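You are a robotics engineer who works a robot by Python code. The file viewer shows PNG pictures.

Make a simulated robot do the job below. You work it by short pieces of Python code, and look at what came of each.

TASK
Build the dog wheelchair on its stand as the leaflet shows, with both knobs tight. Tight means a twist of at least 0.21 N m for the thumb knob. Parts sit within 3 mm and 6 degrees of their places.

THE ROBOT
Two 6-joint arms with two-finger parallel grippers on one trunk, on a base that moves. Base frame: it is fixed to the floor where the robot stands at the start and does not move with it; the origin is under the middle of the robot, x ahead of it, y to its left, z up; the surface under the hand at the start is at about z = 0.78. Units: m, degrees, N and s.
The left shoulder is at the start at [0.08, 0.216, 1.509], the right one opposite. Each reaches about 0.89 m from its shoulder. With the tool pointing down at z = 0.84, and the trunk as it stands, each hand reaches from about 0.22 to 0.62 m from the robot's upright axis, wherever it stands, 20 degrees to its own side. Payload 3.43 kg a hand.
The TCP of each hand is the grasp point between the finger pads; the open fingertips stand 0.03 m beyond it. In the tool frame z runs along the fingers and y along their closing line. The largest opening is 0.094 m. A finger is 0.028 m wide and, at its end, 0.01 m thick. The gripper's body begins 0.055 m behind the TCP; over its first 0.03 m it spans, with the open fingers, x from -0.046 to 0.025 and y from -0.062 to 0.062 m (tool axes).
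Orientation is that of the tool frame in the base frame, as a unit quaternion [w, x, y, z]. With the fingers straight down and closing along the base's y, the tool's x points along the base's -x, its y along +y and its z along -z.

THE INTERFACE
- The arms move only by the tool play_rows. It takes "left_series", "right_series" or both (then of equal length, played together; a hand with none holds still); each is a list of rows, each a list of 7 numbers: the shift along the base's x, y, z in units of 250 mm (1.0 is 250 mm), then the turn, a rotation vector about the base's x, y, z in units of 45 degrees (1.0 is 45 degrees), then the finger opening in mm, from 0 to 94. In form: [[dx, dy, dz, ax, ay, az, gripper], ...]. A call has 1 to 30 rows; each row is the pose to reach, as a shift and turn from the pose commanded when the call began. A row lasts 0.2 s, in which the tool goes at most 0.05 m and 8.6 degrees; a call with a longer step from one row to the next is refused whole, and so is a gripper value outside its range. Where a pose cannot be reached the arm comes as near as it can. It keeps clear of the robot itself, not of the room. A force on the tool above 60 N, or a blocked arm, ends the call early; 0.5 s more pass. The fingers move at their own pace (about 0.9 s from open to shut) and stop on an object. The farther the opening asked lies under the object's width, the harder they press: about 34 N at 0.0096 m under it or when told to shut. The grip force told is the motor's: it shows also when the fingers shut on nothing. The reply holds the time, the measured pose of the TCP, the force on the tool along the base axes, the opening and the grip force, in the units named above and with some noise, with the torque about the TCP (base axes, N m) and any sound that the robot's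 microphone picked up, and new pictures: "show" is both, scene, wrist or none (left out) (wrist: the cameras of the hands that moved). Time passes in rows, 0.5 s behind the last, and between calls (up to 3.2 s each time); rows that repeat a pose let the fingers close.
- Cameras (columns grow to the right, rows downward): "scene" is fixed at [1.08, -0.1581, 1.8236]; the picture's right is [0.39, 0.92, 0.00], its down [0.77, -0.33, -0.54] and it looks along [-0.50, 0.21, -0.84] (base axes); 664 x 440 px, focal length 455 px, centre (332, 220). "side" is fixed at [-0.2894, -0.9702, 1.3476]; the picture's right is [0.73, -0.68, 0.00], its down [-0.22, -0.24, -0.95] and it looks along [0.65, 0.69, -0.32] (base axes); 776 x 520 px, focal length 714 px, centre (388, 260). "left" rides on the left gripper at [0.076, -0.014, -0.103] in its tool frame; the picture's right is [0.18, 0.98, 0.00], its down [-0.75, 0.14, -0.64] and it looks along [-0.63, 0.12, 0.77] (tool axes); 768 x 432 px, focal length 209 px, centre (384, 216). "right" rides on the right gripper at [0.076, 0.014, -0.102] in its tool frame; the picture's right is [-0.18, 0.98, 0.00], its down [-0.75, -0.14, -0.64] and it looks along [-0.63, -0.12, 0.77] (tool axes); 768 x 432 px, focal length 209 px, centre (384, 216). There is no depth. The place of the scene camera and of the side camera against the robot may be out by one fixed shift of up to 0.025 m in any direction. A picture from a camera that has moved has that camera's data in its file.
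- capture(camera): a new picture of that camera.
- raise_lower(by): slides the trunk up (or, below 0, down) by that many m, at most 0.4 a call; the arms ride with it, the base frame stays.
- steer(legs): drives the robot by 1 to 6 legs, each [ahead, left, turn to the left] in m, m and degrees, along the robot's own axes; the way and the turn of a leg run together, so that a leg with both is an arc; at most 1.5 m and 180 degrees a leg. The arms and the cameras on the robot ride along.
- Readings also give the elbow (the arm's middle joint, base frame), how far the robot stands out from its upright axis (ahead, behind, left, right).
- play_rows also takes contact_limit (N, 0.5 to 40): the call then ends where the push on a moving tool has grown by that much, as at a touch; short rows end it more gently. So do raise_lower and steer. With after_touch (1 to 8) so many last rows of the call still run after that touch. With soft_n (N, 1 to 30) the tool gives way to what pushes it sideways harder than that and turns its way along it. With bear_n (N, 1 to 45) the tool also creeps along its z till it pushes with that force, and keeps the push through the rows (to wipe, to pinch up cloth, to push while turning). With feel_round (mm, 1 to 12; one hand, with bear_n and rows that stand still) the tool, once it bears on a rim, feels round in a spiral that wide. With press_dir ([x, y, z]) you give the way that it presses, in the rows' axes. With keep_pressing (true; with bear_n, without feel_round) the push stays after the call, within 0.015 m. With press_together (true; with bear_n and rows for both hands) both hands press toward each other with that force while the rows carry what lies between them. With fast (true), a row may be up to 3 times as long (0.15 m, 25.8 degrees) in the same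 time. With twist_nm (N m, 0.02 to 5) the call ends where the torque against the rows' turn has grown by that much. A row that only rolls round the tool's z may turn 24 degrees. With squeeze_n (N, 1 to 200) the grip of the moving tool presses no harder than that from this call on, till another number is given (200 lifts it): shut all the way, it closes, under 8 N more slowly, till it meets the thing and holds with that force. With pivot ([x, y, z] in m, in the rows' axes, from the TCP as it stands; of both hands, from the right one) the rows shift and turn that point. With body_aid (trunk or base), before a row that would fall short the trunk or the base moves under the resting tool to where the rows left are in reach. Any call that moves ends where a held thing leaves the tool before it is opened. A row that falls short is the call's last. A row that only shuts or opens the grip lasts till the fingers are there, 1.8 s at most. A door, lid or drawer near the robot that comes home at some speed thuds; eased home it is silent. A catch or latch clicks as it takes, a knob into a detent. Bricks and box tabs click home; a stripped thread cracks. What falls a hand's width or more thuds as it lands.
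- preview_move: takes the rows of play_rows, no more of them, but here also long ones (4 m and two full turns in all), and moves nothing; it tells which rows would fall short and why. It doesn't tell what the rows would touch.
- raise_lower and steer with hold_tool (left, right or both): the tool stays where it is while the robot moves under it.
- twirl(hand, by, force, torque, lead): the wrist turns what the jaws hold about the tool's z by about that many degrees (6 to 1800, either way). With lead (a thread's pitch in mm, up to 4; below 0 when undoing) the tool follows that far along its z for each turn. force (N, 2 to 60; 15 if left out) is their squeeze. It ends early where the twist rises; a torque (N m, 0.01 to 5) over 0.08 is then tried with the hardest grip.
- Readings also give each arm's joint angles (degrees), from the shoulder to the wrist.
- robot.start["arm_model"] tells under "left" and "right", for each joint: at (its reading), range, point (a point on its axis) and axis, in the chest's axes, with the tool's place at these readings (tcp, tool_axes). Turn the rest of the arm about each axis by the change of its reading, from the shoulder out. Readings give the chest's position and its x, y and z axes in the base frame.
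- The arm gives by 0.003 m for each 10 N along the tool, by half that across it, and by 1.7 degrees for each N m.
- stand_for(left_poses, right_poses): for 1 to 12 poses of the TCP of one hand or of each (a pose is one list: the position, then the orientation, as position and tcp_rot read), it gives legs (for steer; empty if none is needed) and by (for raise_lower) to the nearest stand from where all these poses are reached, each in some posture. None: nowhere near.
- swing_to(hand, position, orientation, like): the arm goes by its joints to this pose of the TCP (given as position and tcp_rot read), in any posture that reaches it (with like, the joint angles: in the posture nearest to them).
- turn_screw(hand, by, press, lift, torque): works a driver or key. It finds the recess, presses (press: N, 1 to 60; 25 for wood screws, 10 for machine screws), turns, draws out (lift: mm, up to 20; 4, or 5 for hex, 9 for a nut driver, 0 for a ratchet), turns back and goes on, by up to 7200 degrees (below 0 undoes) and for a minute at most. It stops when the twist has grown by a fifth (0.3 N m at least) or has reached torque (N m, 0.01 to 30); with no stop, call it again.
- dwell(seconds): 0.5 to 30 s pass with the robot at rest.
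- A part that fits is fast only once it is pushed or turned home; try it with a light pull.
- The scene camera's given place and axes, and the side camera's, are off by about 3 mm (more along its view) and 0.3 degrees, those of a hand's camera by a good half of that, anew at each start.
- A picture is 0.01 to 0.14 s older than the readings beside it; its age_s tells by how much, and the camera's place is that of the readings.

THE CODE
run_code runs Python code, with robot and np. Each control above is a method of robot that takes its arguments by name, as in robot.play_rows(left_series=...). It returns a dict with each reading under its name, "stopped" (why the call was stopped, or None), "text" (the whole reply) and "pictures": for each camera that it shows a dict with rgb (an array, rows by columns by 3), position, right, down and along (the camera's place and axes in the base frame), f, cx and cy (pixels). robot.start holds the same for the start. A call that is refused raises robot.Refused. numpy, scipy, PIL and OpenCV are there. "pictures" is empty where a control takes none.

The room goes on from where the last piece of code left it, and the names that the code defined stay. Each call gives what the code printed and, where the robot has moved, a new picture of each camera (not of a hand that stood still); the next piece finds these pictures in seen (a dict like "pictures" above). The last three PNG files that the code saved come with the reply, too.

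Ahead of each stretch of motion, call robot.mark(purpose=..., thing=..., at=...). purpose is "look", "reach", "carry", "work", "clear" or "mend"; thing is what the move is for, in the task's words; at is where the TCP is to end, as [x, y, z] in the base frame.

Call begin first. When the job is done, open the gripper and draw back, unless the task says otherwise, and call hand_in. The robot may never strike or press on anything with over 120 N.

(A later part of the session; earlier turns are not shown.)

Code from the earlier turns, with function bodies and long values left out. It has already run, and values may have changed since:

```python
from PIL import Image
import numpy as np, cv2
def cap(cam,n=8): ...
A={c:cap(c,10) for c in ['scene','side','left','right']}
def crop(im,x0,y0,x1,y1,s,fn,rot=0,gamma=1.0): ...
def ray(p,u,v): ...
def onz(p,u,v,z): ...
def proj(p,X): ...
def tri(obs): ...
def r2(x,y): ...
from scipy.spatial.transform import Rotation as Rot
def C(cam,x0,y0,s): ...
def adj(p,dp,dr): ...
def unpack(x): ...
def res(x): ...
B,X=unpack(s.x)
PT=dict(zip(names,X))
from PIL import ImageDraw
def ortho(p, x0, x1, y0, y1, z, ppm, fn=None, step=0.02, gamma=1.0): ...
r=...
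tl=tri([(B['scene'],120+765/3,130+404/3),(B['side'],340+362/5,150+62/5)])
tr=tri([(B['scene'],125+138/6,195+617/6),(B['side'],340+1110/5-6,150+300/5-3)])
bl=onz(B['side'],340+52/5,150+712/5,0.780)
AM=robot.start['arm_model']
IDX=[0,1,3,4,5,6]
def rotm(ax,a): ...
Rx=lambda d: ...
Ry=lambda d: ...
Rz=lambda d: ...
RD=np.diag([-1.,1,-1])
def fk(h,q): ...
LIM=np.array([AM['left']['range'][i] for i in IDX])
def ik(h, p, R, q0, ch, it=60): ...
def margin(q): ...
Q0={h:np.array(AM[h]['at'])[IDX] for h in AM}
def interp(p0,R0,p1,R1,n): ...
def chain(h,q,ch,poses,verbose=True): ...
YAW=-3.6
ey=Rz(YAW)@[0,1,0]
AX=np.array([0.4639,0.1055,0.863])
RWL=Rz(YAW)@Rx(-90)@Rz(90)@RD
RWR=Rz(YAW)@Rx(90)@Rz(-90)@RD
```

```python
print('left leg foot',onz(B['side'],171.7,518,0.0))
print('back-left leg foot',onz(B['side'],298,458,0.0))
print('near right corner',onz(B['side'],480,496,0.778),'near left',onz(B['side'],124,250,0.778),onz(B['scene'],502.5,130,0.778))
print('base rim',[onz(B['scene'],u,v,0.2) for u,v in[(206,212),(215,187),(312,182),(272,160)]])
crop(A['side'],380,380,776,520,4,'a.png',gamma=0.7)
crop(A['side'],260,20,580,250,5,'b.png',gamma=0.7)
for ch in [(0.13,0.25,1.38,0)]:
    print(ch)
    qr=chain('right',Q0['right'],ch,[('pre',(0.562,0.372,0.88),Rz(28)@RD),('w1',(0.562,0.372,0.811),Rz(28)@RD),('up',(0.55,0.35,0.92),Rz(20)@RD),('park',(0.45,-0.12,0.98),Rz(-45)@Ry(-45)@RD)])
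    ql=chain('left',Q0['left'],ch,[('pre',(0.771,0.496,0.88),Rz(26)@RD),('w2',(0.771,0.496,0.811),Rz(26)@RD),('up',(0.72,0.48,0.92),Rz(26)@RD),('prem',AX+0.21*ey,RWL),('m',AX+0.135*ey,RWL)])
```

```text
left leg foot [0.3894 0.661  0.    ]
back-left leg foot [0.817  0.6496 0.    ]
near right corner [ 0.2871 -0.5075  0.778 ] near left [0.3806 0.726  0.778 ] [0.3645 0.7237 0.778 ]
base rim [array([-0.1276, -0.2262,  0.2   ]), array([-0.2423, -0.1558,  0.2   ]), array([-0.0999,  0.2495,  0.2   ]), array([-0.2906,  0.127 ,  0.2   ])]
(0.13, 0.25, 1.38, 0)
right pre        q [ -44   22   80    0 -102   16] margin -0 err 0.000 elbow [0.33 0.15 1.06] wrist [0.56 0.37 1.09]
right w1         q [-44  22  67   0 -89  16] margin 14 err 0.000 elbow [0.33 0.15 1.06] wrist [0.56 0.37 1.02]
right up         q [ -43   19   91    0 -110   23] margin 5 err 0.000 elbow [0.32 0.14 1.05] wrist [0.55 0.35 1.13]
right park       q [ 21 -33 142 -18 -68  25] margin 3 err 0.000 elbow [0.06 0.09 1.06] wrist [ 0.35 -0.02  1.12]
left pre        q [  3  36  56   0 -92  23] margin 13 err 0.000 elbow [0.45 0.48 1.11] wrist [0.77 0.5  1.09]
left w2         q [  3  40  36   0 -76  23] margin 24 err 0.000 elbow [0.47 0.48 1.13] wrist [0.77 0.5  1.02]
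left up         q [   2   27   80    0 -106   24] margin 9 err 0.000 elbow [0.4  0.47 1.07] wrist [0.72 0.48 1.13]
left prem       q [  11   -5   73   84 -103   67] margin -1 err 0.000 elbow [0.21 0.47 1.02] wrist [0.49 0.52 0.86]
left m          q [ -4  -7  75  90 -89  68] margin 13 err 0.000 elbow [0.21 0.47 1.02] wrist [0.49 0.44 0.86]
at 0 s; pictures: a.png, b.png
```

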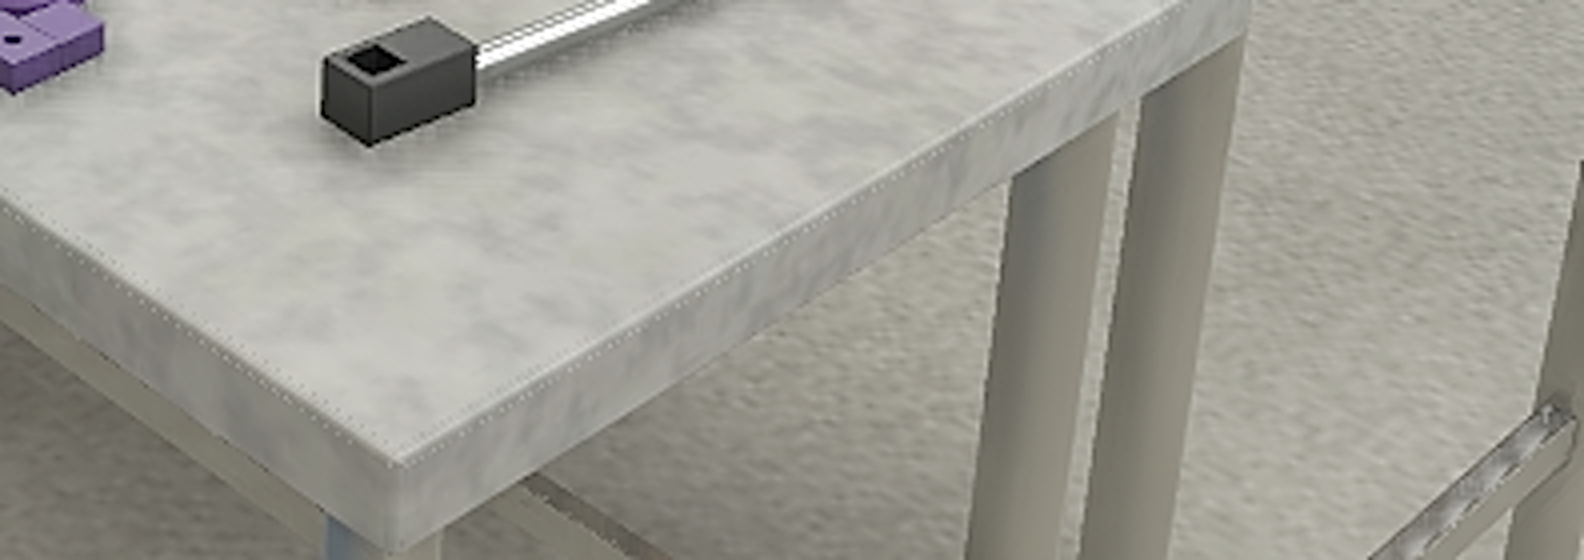

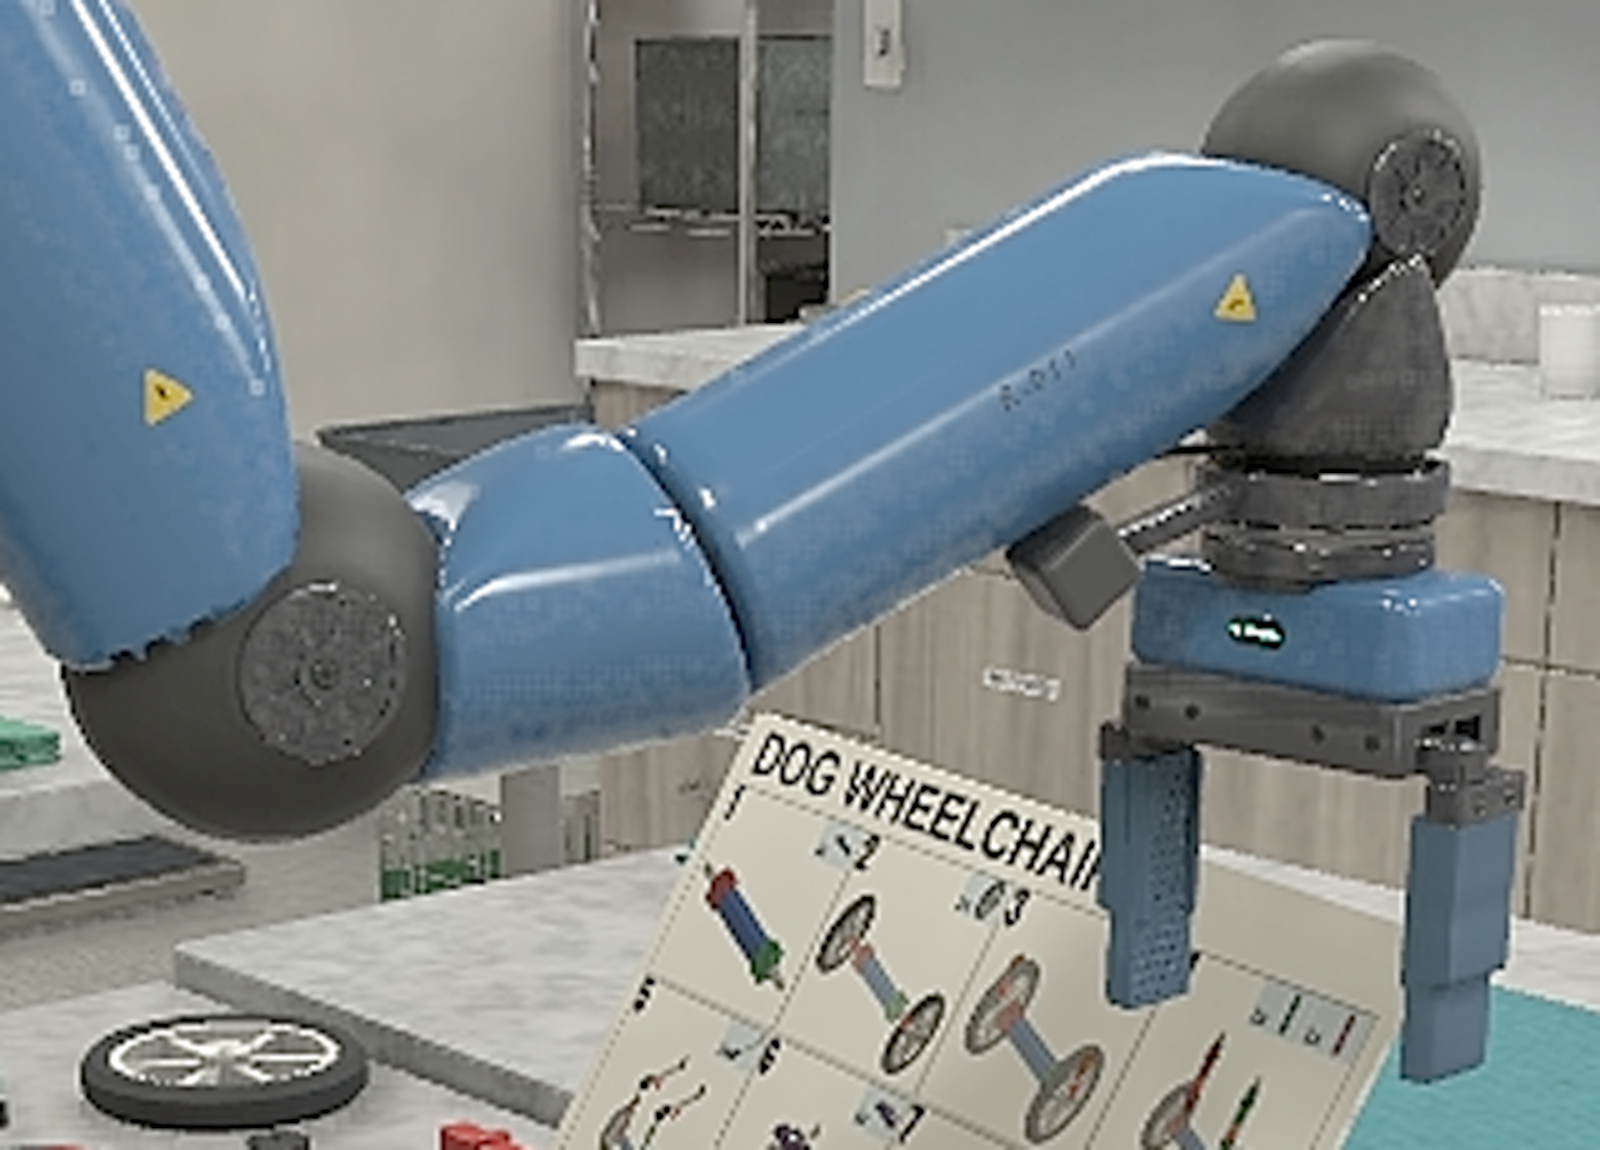

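```python
from scipy.spatial import cKDTree
from scipy.ndimage import gaussian_filter1d
def quat2R(q): return Rot.from_quat([q[1],q[2],q[3],q[0]]).as_matrix()
def R2quat(R): q=Rot.from_matrix(R).as_quat(); return [q[3],q[0],q[1],q[2]]
def camR(p):
    M=np.stack([p['right'],p['down'],p['along']],1);U,_,V=np.linalg.svd(M);return U@V
TC={'left':(np.array([0.0762,-0.0136,-0.1027]),RD.T@camR(A['left'])),'right':(np.array([0.0758,0.0138,-0.1022]),RD.T@camR(A['right']))}
def tcp_of(h,p):
    R=camR(p)@TC[h][1].T; return p['position']-R@TC[h][0],R
def actual(h): return tcp_of(h,robot.capture(camera=h)['pictures'][h])
CMD={h:actual(h) for h in('left','right')}; G={'left':94.,'right':94.}
LAST=dict(robot.start); LOG=[]
def report(r,hs=('left','right')):
    global LAST
    LAST=r
    print('stopped:',r['stopped'],'| t',r['clock'],'| base',r['robot x, y, heading'],'chest z',r['chest position'][2])
    for h in hs:
        p,R=actual(h); LOG.append((h,p,R,np.array(r[h+'_position']),quat2R(r[h+'_tcp_rot'])))
        print(f' {h}: at',p,'cmd-act mm',np.round((CMD[h][0]-p)*1000,1),'deg',np.round(np.degrees(Rot.from_matrix(CMD[h][1]@R.T).as_rotvec()),1),'F',r[h+'_ft_force'],'T',r[h+'_wrist_torque'],'w',r[h+'_grip_width'],'gf',r[h+'_grasp_force'],'q',np.round(r[h+'_joint angles']).astype(int))
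    skip=('clock','left_','right_','trunk','robot x','stands','chest')
    for l in r['text'].split('\n'):
        if not l.startswith(skip): print('  >',l)
def resync(hs=('left','right')):
    for h in hs: CMD[h]=actual(h)
def dense(h,wps,vs,ws,smooth):
    p0,R0=CMD[h];g0=G[h];Ps=[p0];Qs=[Rot.from_matrix(R0).as_quat()];Gs=[g0]
    for w in wps:
        p=np.array(w[0],float);R=R0 if w[1] is None else w[1];g=w[2] if len(w)>2 and w[2] is not None else g0
        k=w[3] if len(w)>3 else 1
        c=max(np.linalg.norm(p-p0)/vs,np.degrees(Rot.from_matrix(R@R0.T).magnitude())/ws,0.05)/k;n=max(2,int(round(c*20)))
        for i,(pi,Ri) in enumerate(interp(p0,R0,p,R,n)):
            q=Rot.from_matrix(Ri).as_quat();q*=np.sign(q@Qs[-1]);Ps.append(pi);Qs.append(q);Gs.append(g0+(g-g0)*(i+1)/n)
        p0,R0,g0=p,R,g
    D=np.c_[Ps,Qs,Gs];pad=int(3*smooth*20)
    if smooth>0:
        D=np.r_[[D[0]]*pad,D,[D[-1]]*pad];D=gaussian_filter1d(D,smooth*20,axis=0,mode='nearest');cut=int(pad*0.55);D=D[cut:len(D)-cut]
        D[0]=np.r_[Ps[0],Qs[0],Gs[0]];D[-1]=np.r_[Ps[-1],Qs[-1],Gs[-1]]
    return D
def plan(vs=0.04,ws=7.5,smooth=0.6,n=None,**W):
    Ds={h:dense(h,w,vs,ws,smooth) for h,w in W.items()}
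    N=n or int(np.ceil(max(len(D) for D in Ds.values())/20));out={}
    for h,D in Ds.items():
        idx=np.round(np.linspace(0,len(D)-1,N+1)[1:]).astype(int)
        out[h]=[(D[i,:3],Rot.from_quat(D[i,3:7]).as_matrix(),float(D[i,7])) for i in idx]
    return out
def torows(h,seq):
    p0,R0=CMD[h]
    return [[*map(float,(p-p0)/0.25),*map(float,np.degrees(Rot.from_matrix(R@R0.T).as_rotvec())/45),float(np.clip(g,0,94))] for p,R,g in seq]
def run(pl,**kw):
    N=len(next(iter(pl.values())))
    k=int(np.ceil(N/30));L=int(np.ceil(N/k))
    for a in range(0,N,L):
        r=robot.play_rows(**{h+'_series':torows(h,s[a:a+L]) for h,s in pl.items()},**kw)
        for h,s in pl.items(): e=s[a:a+L][-1];CMD[h]=(e[0],e[1]);G[h]=e[2]
        if r['stopped']: break
    report(r,tuple(pl))
    if r['stopped'] or any(k in kw for k in('bear_n','soft_n')): resync(tuple(pl))
    return r
# obstacles as point clouds
def boxpts(c,R,half,d=0.004):
    g=[np.linspace(-a,a,max(2,int(2*a/d)+1)) for a in half];P=np.stack(np.meshgrid(*g,indexing='ij'),-1).reshape(-1,3)
    P=P[(np.abs(np.abs(P)-half)<1e-9).any(1)];return P@R.T+c
def quadpts(a,b,c,d=0.006):
    a,b,c=map(np.array,(a,b,c));u=np.linspace(0,1,int(np.linalg.norm(b-a)/d));v=np.linspace(0,1,int(np.linalg.norm(c-a)/d))
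    return (a+u[:,None,None]*(b-a)+v[None,:,None]*(c-a)).reshape(-1,3)
def discpts(c,R,r=0.075,t=0.01):
    P=[(rr*np.cos(a),rr*np.sin(a),z) for rr in np.arange(0.005,r+1e-6,0.005) for a in np.linspace(0,2*np.pi,int(rr*1200)+4) for z in(-t,t)]
    return np.array(P)@R.T+c
RA=Rz(YAW)
OBS={'leaflet':np.r_[quadpts((0.603,0.112,0.78),(0.4995,-0.298,0.78),(0.745,0.074,1.043)),quadpts((0.603,0.112,0.78),(0.4995,-0.298,0.78),(0.79,0.065,0.78))],
 'axle':np.r_[boxpts(AX,RA,np.array([0.016,0.103,0.018])),boxpts(AX,RA,np.array([0.005,0.146,0.005])),boxpts(AX-[0,0,0.035],RA,np.array([0.028,0.064,0.05])),boxpts(np.r_[AX[:2],0.781],RA,np.array([0.07,0.1,0.003]))],
 'wheel1':discpts([0.562,0.372,0.789],np.eye(3)),'wheel2':discpts([0.771,0.496,0.789],np.eye(3)),
 'railL':np.r_[boxpts([0.428,0.546,0.791],Rz(-3.4),np.array([0.026,0.013,0.013])),boxpts([0.54,0.54,0.789],Rz(-3.4),np.array([0.115,0.007,0.007])),boxpts([0.645,0.534,0.796],Rz(-3.4),np.array([0.009,0.009,0.018]))],
 'railR':np.r_[boxpts([0.445,-0.373,0.791],Rz(-8.5),np.array([0.026,0.013,0.013])),boxpts([0.555,-0.39,0.789],Rz(-8.5),np.array([0.115,0.007,0.007])),boxpts([0.66,-0.406,0.796],Rz(-8.5),np.array([0.009,0.009,0.018]))],
 'green':boxpts([0.59,0.579,0.789],Rz(-2),np.array([0.09,0.011,0.011])),'red':boxpts([0.772,0.24,0.789],Rz(-7),np.array([0.011,0.09,0.011])),
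 'yoke':boxpts([0.41,0.411,0.788],Rz(-3),np.array([0.047,0.094,0.01])),'saddle':boxpts([0.40,-0.169,0.785],Rz(-2),np.array([0.05,0.098,0.007])),
 'knobs':np.r_[boxpts([0.677,0.292,0.786],np.eye(3),np.array([.014,.014,.008])),boxpts([0.711,0.371,0.786],np.eye(3),np.array([.014,.014,.008]))],
 'clips':boxpts([0.735,-0.417,0.80],Rz(-7),np.array([0.02,0.045,0.025]))}
def handpts(h,g):
    I=np.eye(3);w=g/2000;P=[]
    for s in(-1,1):
        P+=[boxpts([0,s*(w+0.005),0.02],I,np.array([0.011,0.005,0.01]),0.005),boxpts([0,s*(w+0.008),-0.022],I,np.array([0.014,0.008,0.033]),0.007)]
    P+=[boxpts([-0.0105,0,-0.082],I,np.array([0.0355,0.06,0.027]),0.008),boxpts(TC[h][0]+[0.008,0,-0.01],I,np.array([0.018,0.018,0.018]),0.008)]
    return np.concatenate(P)
def chest(r=None):
    r=r or LAST;a=r['chest axes'];return np.r_[r['chest position'],r['robot x, y, heading'][2]]
def check(pl,ch=None,q=None,skip=(),held=None,prev=True):
    trees={k:cKDTree(v) for k,v in OBS.items() if k not in skip};ch=chest() if ch is None else np.array(ch,float);out={}
    for h,seq in pl.items():
        qq=np.array(LAST[h+'_joint angles'])[IDX] if q is None else q[h];mm=(1e9,0,0);ee=0;best={}
        for i,(p,R,g) in enumerate(seq):
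            qq,e,P=ik(h,p,R,qq,ch);ee=max(ee,e);ms=np.minimum(qq-LIM[:,0],LIM[:,1]-qq);mm=min(mm,(ms.min(),i,ms.argmin()))
            sets={'hand':(handpts(h,g)@R.T+p,0),'arm':(np.r_[np.linspace(P[2],P[4],16),np.linspace(P[4],p-0.12*R[:,2],5)],0.045)}
            if held and h in held: sets['held']=(held[h]@R.T+p,0)
            for nm,(X,rad) in sets.items():
                ds={k:t.query(X)[0].min()-rad for k,t in trees.items()};ds['table']=X[:,2].min()-rad-0.778
                for k,d in ds.items():
                    if d<0.035: best[(nm,k)]=min(best.get((nm,k),(9,0)),(round(d*1000),i)) if (nm,k) in best else (round(d*1000),i)
        print(h,len(seq),'rows; margin %.0f (row %d, joint %d)'%mm,'err %.4f'%ee,'end q',np.round(qq).astype(int),'near(mm,row):',best);out[h]=qq
    if prev and len(seq)<=30:
        print(robot.preview_move(**{h+'_series':torows(h,s) for h,s in pl.items()})['text'][:400])
    return out
robot.mark(purpose='reach',thing='wheel',at=[0.562,0.372,0.811])
r=robot.steer(legs=[[0.13,0.25,0]])
resync();report(r)
```

```text
stopped: None | t 2.5 | base [0.1316, 0.242, -0.2] chest z 1.5091
 left: at [0.7359 0.794  1.1202] cmd-act mm [0. 0. 0.] deg [0. 0. 0.] F [0.2, 0.5, -0.4] T [-0.02, 0.03, -0.03] w 0.0943 gf 0.1 q [  32   50    0   51    0 -101  -32]
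 right: at [ 0.6509 -0.1211  1.0747] cmd-act mm [0. 0. 0.] deg [0. 0. 0.] F [-0.6, -0.2, -0.7] T [-0.01, -0.01, -0.02] w 0.0938 gf 0.0 q [  19   20    0   94    0 -114  -19]
at 2 s; pictures: scene, right, left, side
```

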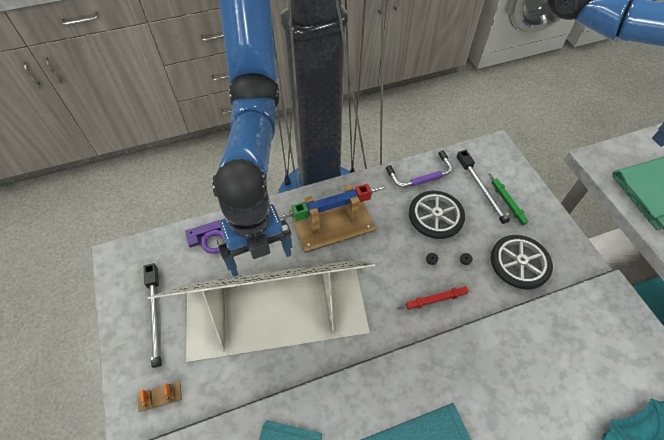

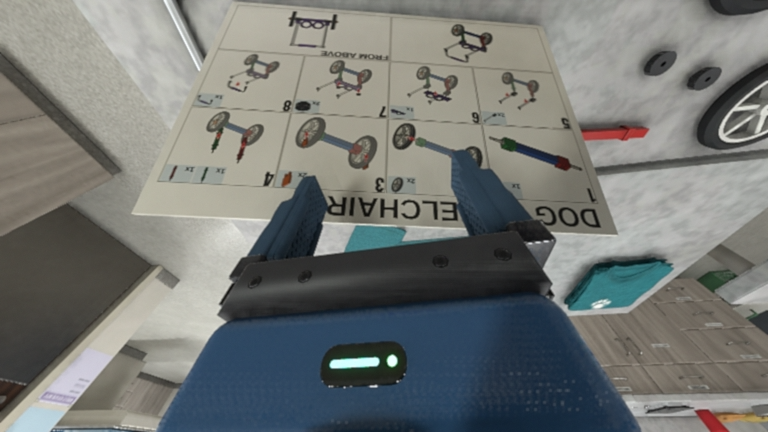

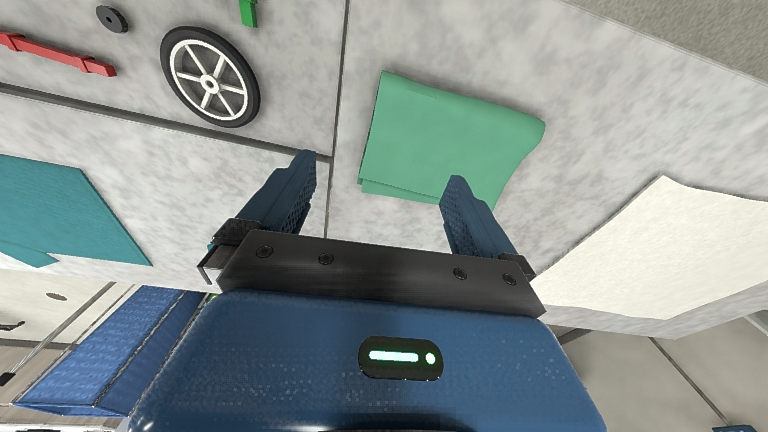

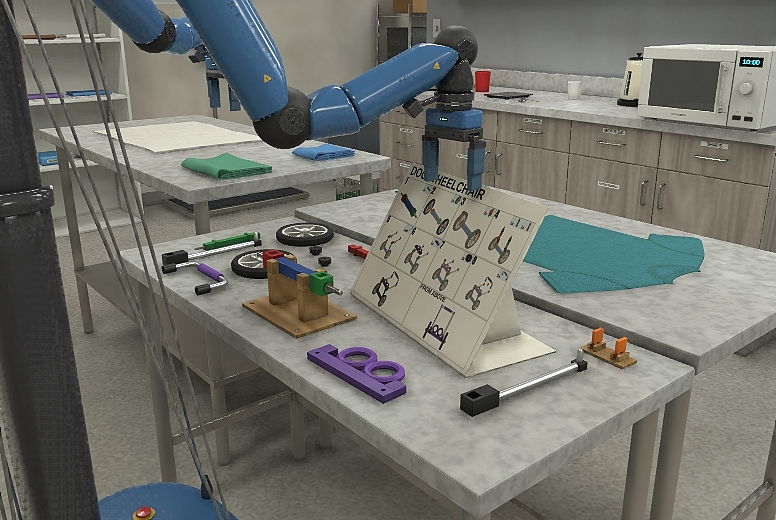

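```python
V1={c:cap(c,6) for c in['right','left']}
for h in V1: print(tcp_of(h,V1[h])[0],tcp_of(h,seen[h])[0],LAST[h+'_position'])
src=np.float32([[617,234],[132,213],[235,1],[544,26]])
W,H=1800,1300
Hm=cv2.getPerspectiveTransform(src-0.5,np.float32([[0,0],[W,0],[W,H],[0,H]]))
Image.fromarray(cv2.warpPerspective(V1['right']['rgb'],Hm,(W,H),flags=cv2.INTER_CUBIC)).save('a.png')
crop(V1['right'],150,100,400,200,7,'b.png',180)
for h in('left','right'):
    q=np.array(LAST[h+'_joint angles'])[IDX];t,R,_,_=fk(h,q);ch=chest();print(Rz(ch[3])@t+ch[:3])
print(LAST['text'])
```

```text
[ 0.6509 -0.1211  1.0747] [ 0.6509 -0.1211  1.0747] [0.6513, -0.1217, 1.0744]
[0.7359 0.794  1.1202] [0.7359 0.794  1.1202] [0.7373, 0.7936, 1.1206]
[0.7393 0.7937 1.1241]
[ 0.6517 -0.1215  1.0757]
clock: 2.5
left_position: [0.7373, 0.7936, 1.1206]
left_tcp_rot: [-0.002, 0.001, 1.0, 0.0]
left_ft_force: [0.2, 0.5, -0.4]
left_wrist_torque: [-0.02, 0.03, -0.03]
left_grip_width: 0.0943
left_grasp_force: 0.1
left_joint angles: [32.3, 50.0, 0.0, 51.0, 0.0, -101.1, -32.3]
left_elbow: [0.4656, 0.621, 1.3053]
right_position: [0.6513, -0.1217, 1.0744]
right_tcp_rot: [-0.001, 0.0, 1.0, -0.001]
right_ft_force: [-0.6, -0.2, -0.7]
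right_wrist_torque: [-0.01, -0.01, -0.02]
right_grip_width: 0.0938
right_grasp_force: 0.0
right_joint angles: [19.2, 20.4, 0.0, 94.1, 0.0, -114.5, -19.2]
right_elbow: [0.3622, -0.022, 1.182]
trunk travel left (down, up): [-0.84, 0.0]
robot x, y, heading: [0.1316, 0.242, -0.2]
stands out: [0.658, 0.402, 0.612, 0.428]
chest position: [0.1338, 0.249, 1.5091]
chest axes: [[1.0, -0.0009, -0.0013], [0.0009, 1.0, -0.0021], [0.0013, 0.0021, 1.0]]
at 2 s; pictures: a.png, b.png
```

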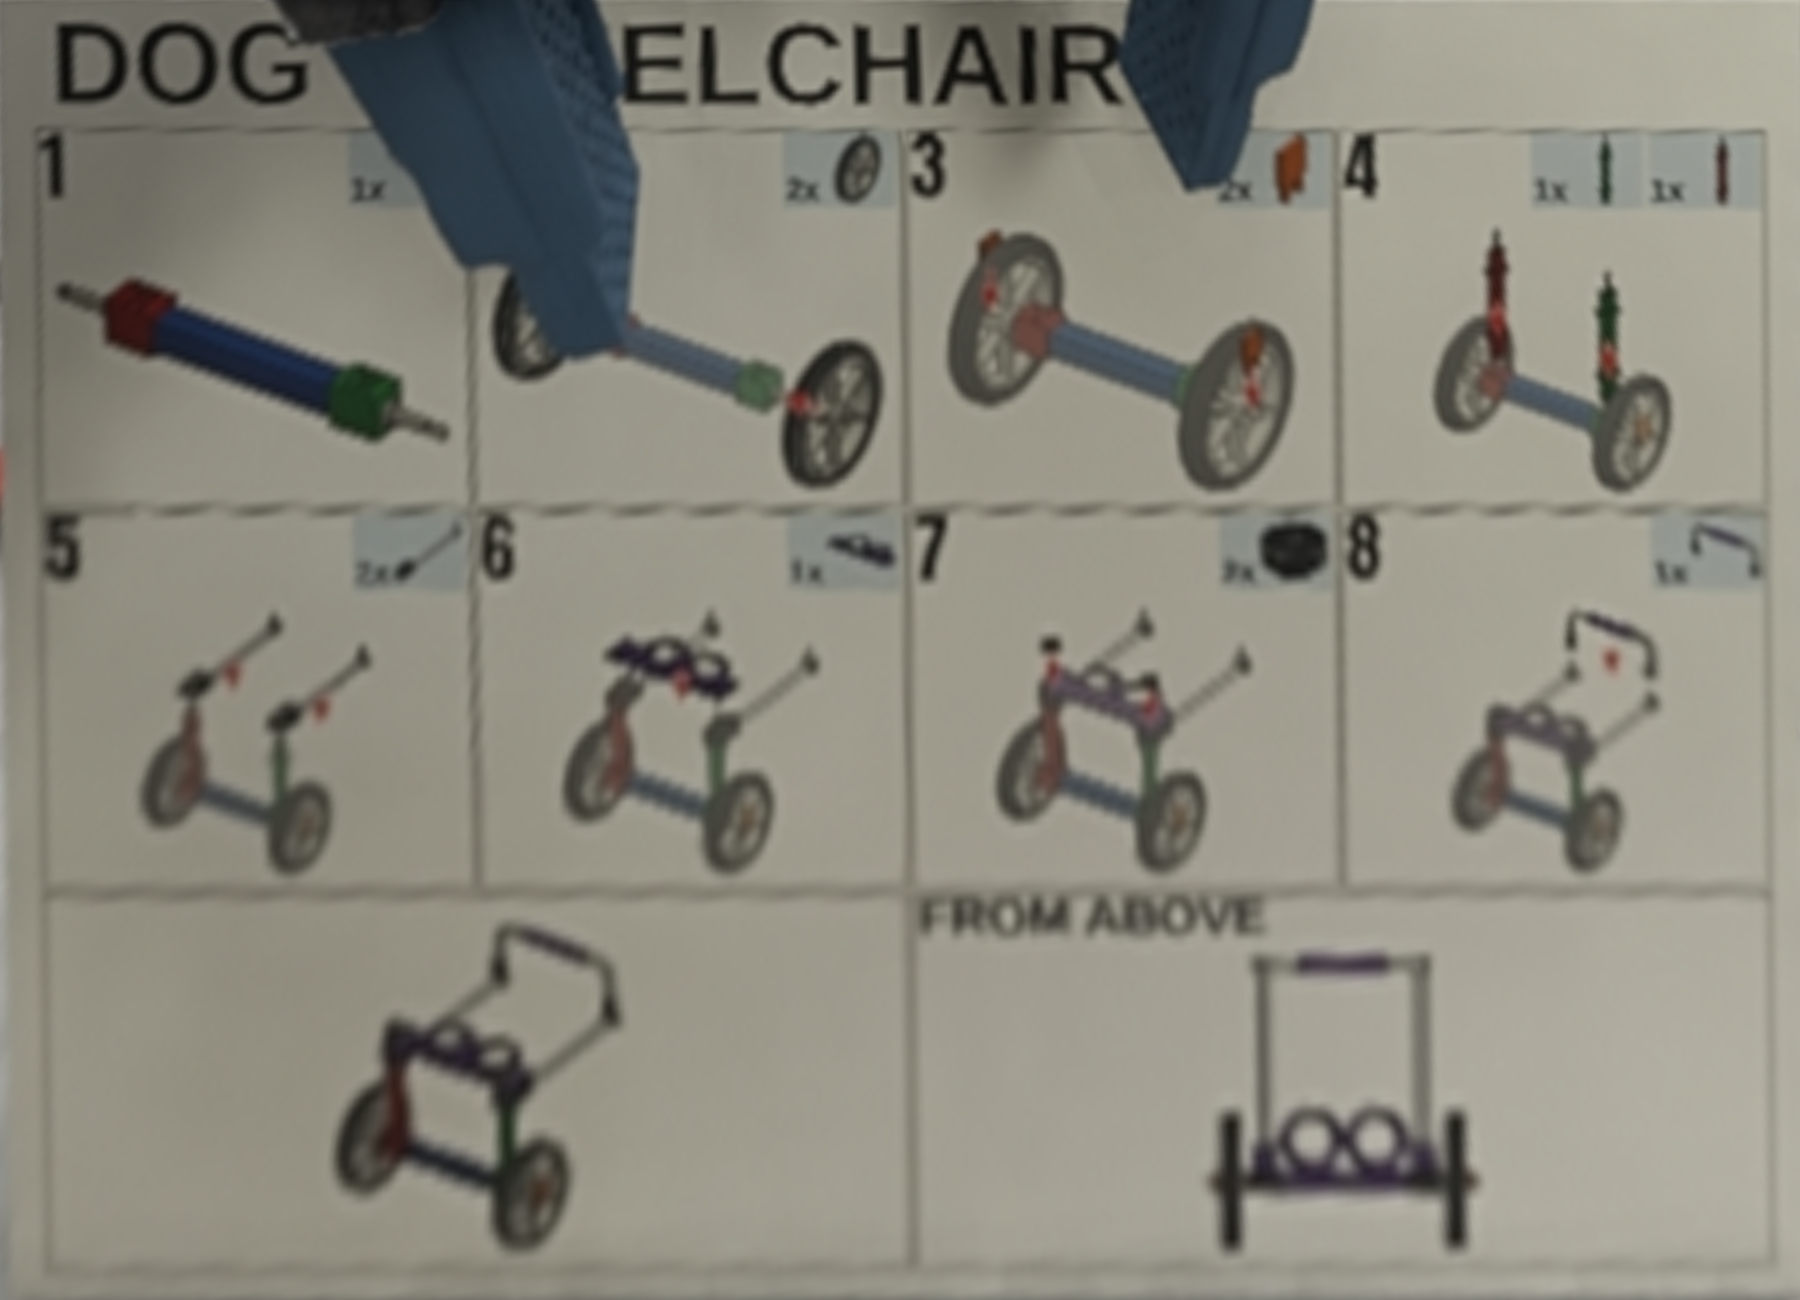

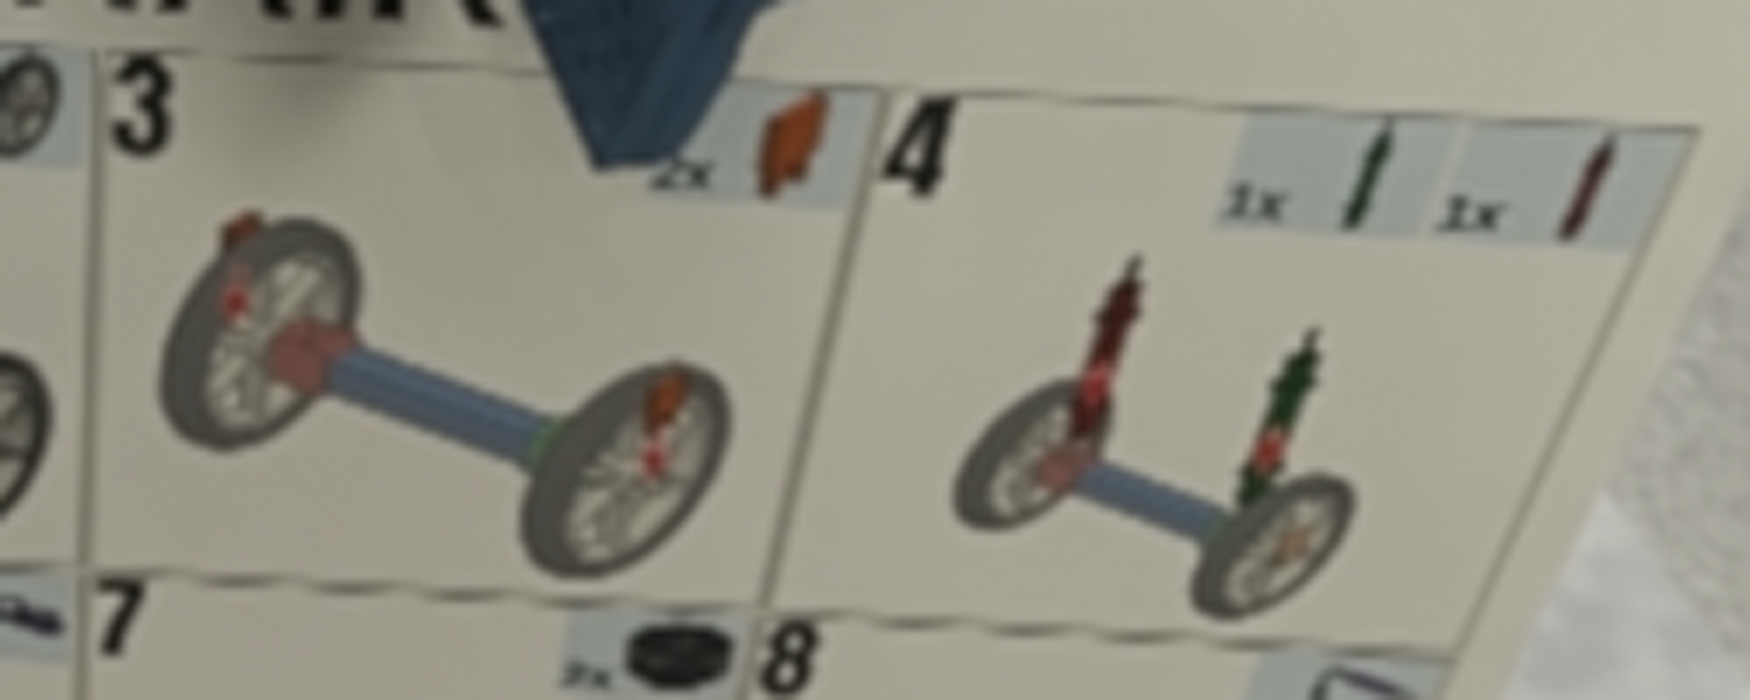

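```python
def chest(r=None):
    r=r or LAST;a=r['chest axes'];return np.r_[r['chest position'],np.degrees(np.arctan2(a[0][1],a[0][0]))]
def tool(az,pitch,roll=0):
    # tool z at azimuth az, pitched down by pitch (90 = straight down); camera on top / behind
    return Rz(az)@Ry(pitch-90)@RD@Rz(roll)
RG1=Rz(-32)@RD; RG2=Rz(26)@RD
pl=plan(right=[((0.61,0.05,1.0),Rz(-12)@RD,88),((0.562,0.372,1.0),RG1,74)],left=[((0.771,0.59,1.10),RG2,74)])
q=check(pl)
ch=chest();ch[2]-=0.13
qr=chain('right',q['right'],ch,[('w1',(0.562,0.372,0.811),RG1),('up',(0.555,0.35,0.92),RG1),('mid',(0.50,0.12,1.0),tool(10,50,10)),('park',(0.45,-0.10,0.98),tool(30,35,0))])
ql=chain('left',q['left'],ch,[('pre',(0.771,0.496,0.87),RG2),('w2',(0.771,0.496,0.811),RG2)])
for y in(0.15,0.05,-0.05,-0.2):
    ch[1]=y;qr=ik('right',(0.45,-0.10,0.98),tool(30,35,0),qr,ch)[0];print(y,np.round(qr))
chain('right',qr,ch,[('prem',AX-0.21*ey,RWR),('m',AX-0.135*ey,RWR)])
```

```text
right 15 rows; margin 1 (row 0, joint 4) err 0.0000 end q [ -44   21   79    0 -100   76] near(mm,row): {('hand', 'leaflet'): (21, 0)}
left 15 rows; margin 8 (row 11, joint 4) err 0.0000 end q [  13   39   68    0 -106   13] near(mm,row): {}
every row is in reach
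right w1         q [-44  22  68   0 -89  76] margin 16 err 0.000 elbow [0.33 0.15 1.06] wrist [0.56 0.37 1.02]
right up         q [ -43   19   91    0 -110   75] margin 5 err 0.000 elbow [0.33 0.14 1.05] wrist [0.55 0.35 1.13]
right mid        q [-22 -26 145  -8 -79  21] margin 2 err 0.000 elbow [ 0.1  -0.01  1.04] wrist [0.37 0.1  1.16]
right park       q [  67  -18  128   58 -107  -77] margin 1 err 0.000 elbow [0.18 0.1  1.02] wrist [ 0.3  -0.18  1.1 ]
left pre        q [  3  35  56   0 -91  23] margin 10 err 0.000 elbow [0.45 0.48 1.11] wrist [0.77 0.5  1.08]
left w2         q [  3  39  39   0 -78  23] margin 25 err 0.000 elbow [0.47 0.48 1.12] wrist [0.77 0.5  1.02]
0.15 [ 52. -33. 137.  54. -92. -74.]
0.05 [ 11. -44. 142.  40. -57. -51.]
-0.05 [-42. -38. 140. -13. -48.  16.]
-0.2 [-69. -15. 126. -34. -67.  39.]
right prem       q [-26 -11  79 102 -63  65] margin 20 err 0.000 elbow [ 0.18 -0.43  1.02] wrist [ 0.44 -0.31  0.86]
right m          q [-38  -4  72 108 -52  62] margin 53 err 0.000 elbow [ 0.22 -0.41  1.02] wrist [ 0.44 -0.23  0.86]
at 2 s; pictures: scene, side
```

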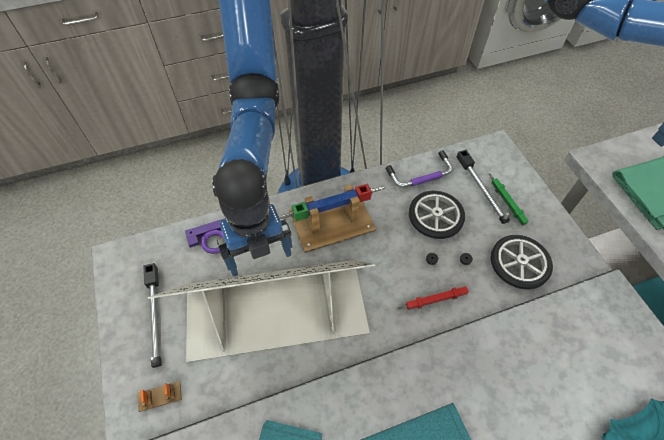

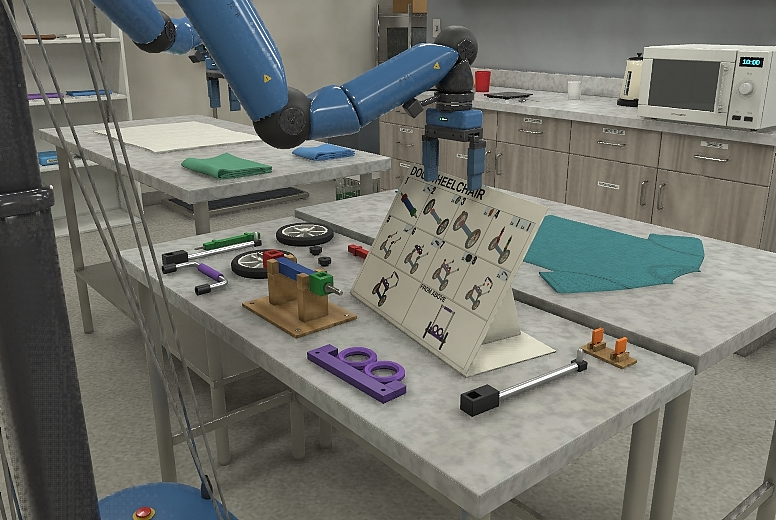

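```python
robot.mark(purpose='reach',thing='wheel',at=[0.562,0.372,0.87])
r=run(pl)
V2={c:cap(c,4) for c in['right','left']}
r=robot.raise_lower(by=-0.13)
for h in CMD: CMD[h]=(CMD[h][0]-[0,0,0.13],CMD[h][1])
report(r)
V3={c:cap(c,4) for c in['right','left']}
Image.fromarray(V2['right']['rgb']).save('a.png')
```

```text
stopped: None | t 6.5 | base [0.1314, 0.2417, -0.2] chest z 1.5083
 right: at [0.56   0.3684 1.0009] cmd-act mm [ 2.   3.6 -0.9] deg [ 0.1  0.3 -0. ] F [-0.7, 0.4, -0.7] T [0.01, -0.01, 0.04] w 0.0739 gf 0.0 q [ -44   22    0   79    0 -100   76]
 left: at [0.7703 0.5875 1.1023] cmd-act mm [ 0.7  2.5 -2.3] deg [ 0.1 -0.1  0. ] F [0.1, -0.4, 0.5] T [-0.03, -0.01, 0.03] w 0.0751 gf 0.1 q [  13   39    0   67    0 -107   13]
  > left joints allow a turn about the tool's z of: [180.0, -160.0]
  > right joints allow a turn about the tool's z of: [90.0, -240.0]
stopped: None | t 8.6 | base [0.1314, 0.2417, -0.2] chest z 1.3785
 left: at [0.7706 0.5882 0.9731] cmd-act mm [ 0.4  1.8 -3.1] deg [0.1 0.  0. ] F [0.1, 0.1, 0.1] T [0.02, 0.01, 0.01] w 0.0751 gf 0.1 q [  13   40    0   67    0 -107   13]
 right: at [0.5624 0.3682 0.8706] cmd-act mm [-0.4  3.8 -0.6] deg [0.2 0.3 0.1] F [0.5, 0.8, -0.2] T [0.05, 0.01, 0.0] w 0.0739 gf 0.0 q [ -44   22    0   79    0 -100   76]
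at 9 s; pictures: scene, right, left, side, a.png
```

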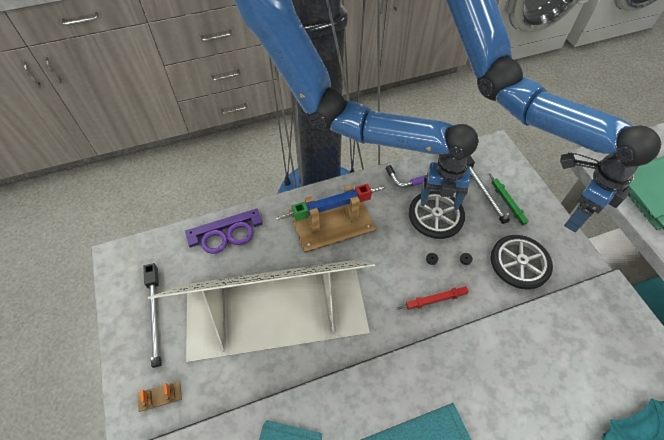

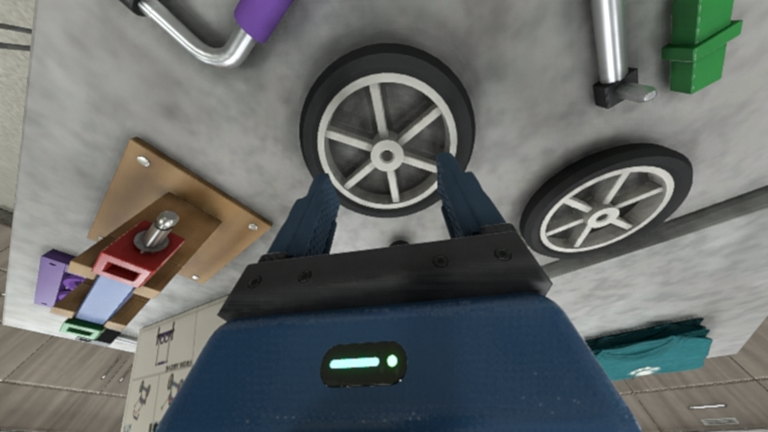

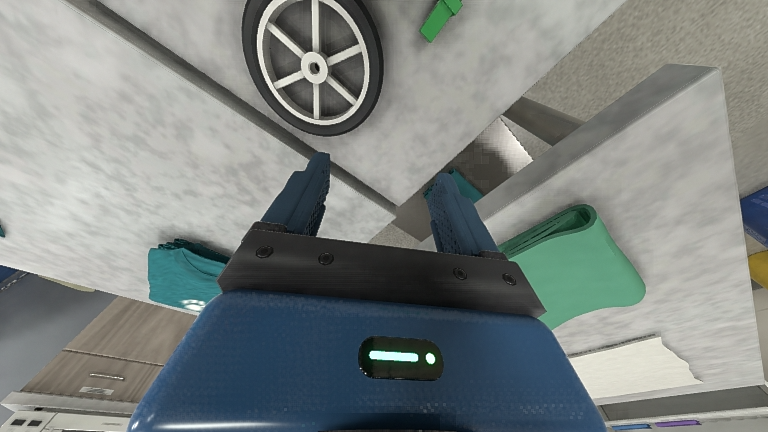

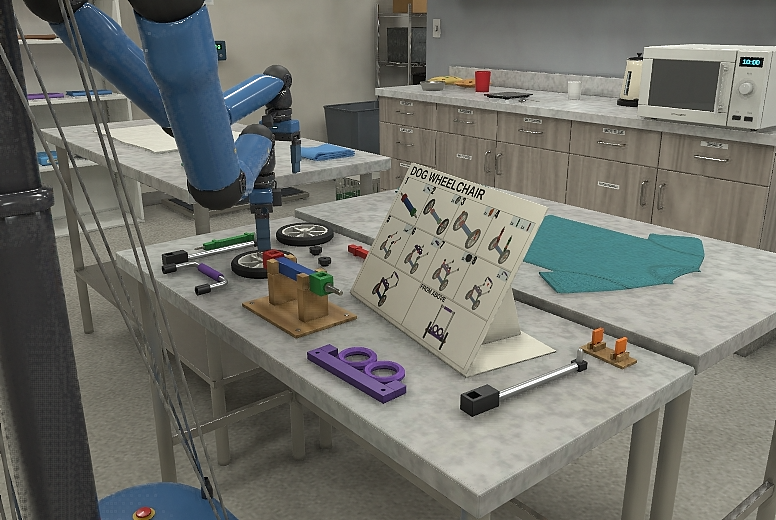

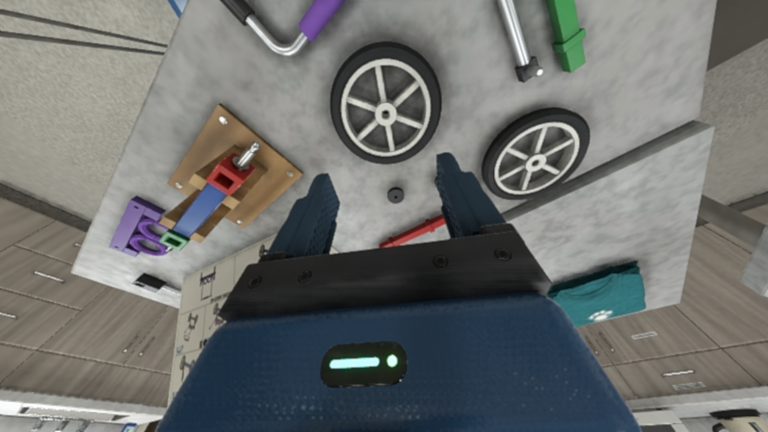

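```python
crop(V3['right'],290,35,490,235,7,'a.png')
crop(V3['right'],50,125,290,350,6,'b.png')
crop(V2['right'],100,90,320,300,6,'c.png')
for l in LOG: print(l[0],np.round((l[1]-l[3])*1000,1),np.round(np.degrees(Rot.from_matrix(l[2]@l[4].T).as_rotvec()),2))
```

```text
left [-1.4  0.4 -0.4] [-0.2  -0.19  0.14]
right [-0.4  0.6  0.3] [ 0.08 -0.02  0.03]
right [-1.4  0.2  0.1] [0.03 0.08 0.08]
left [0.7 0.3 0.1] [ 0.01 -0.02  0.08]
left [ 0.6 -0.5 -1. ] [-0.04 -0.02  0.08]
right [ 1.7  0.3 -1. ] [-0.08  0.   -0.03]
at 9 s; pictures: a.png, b.png, c.png
```

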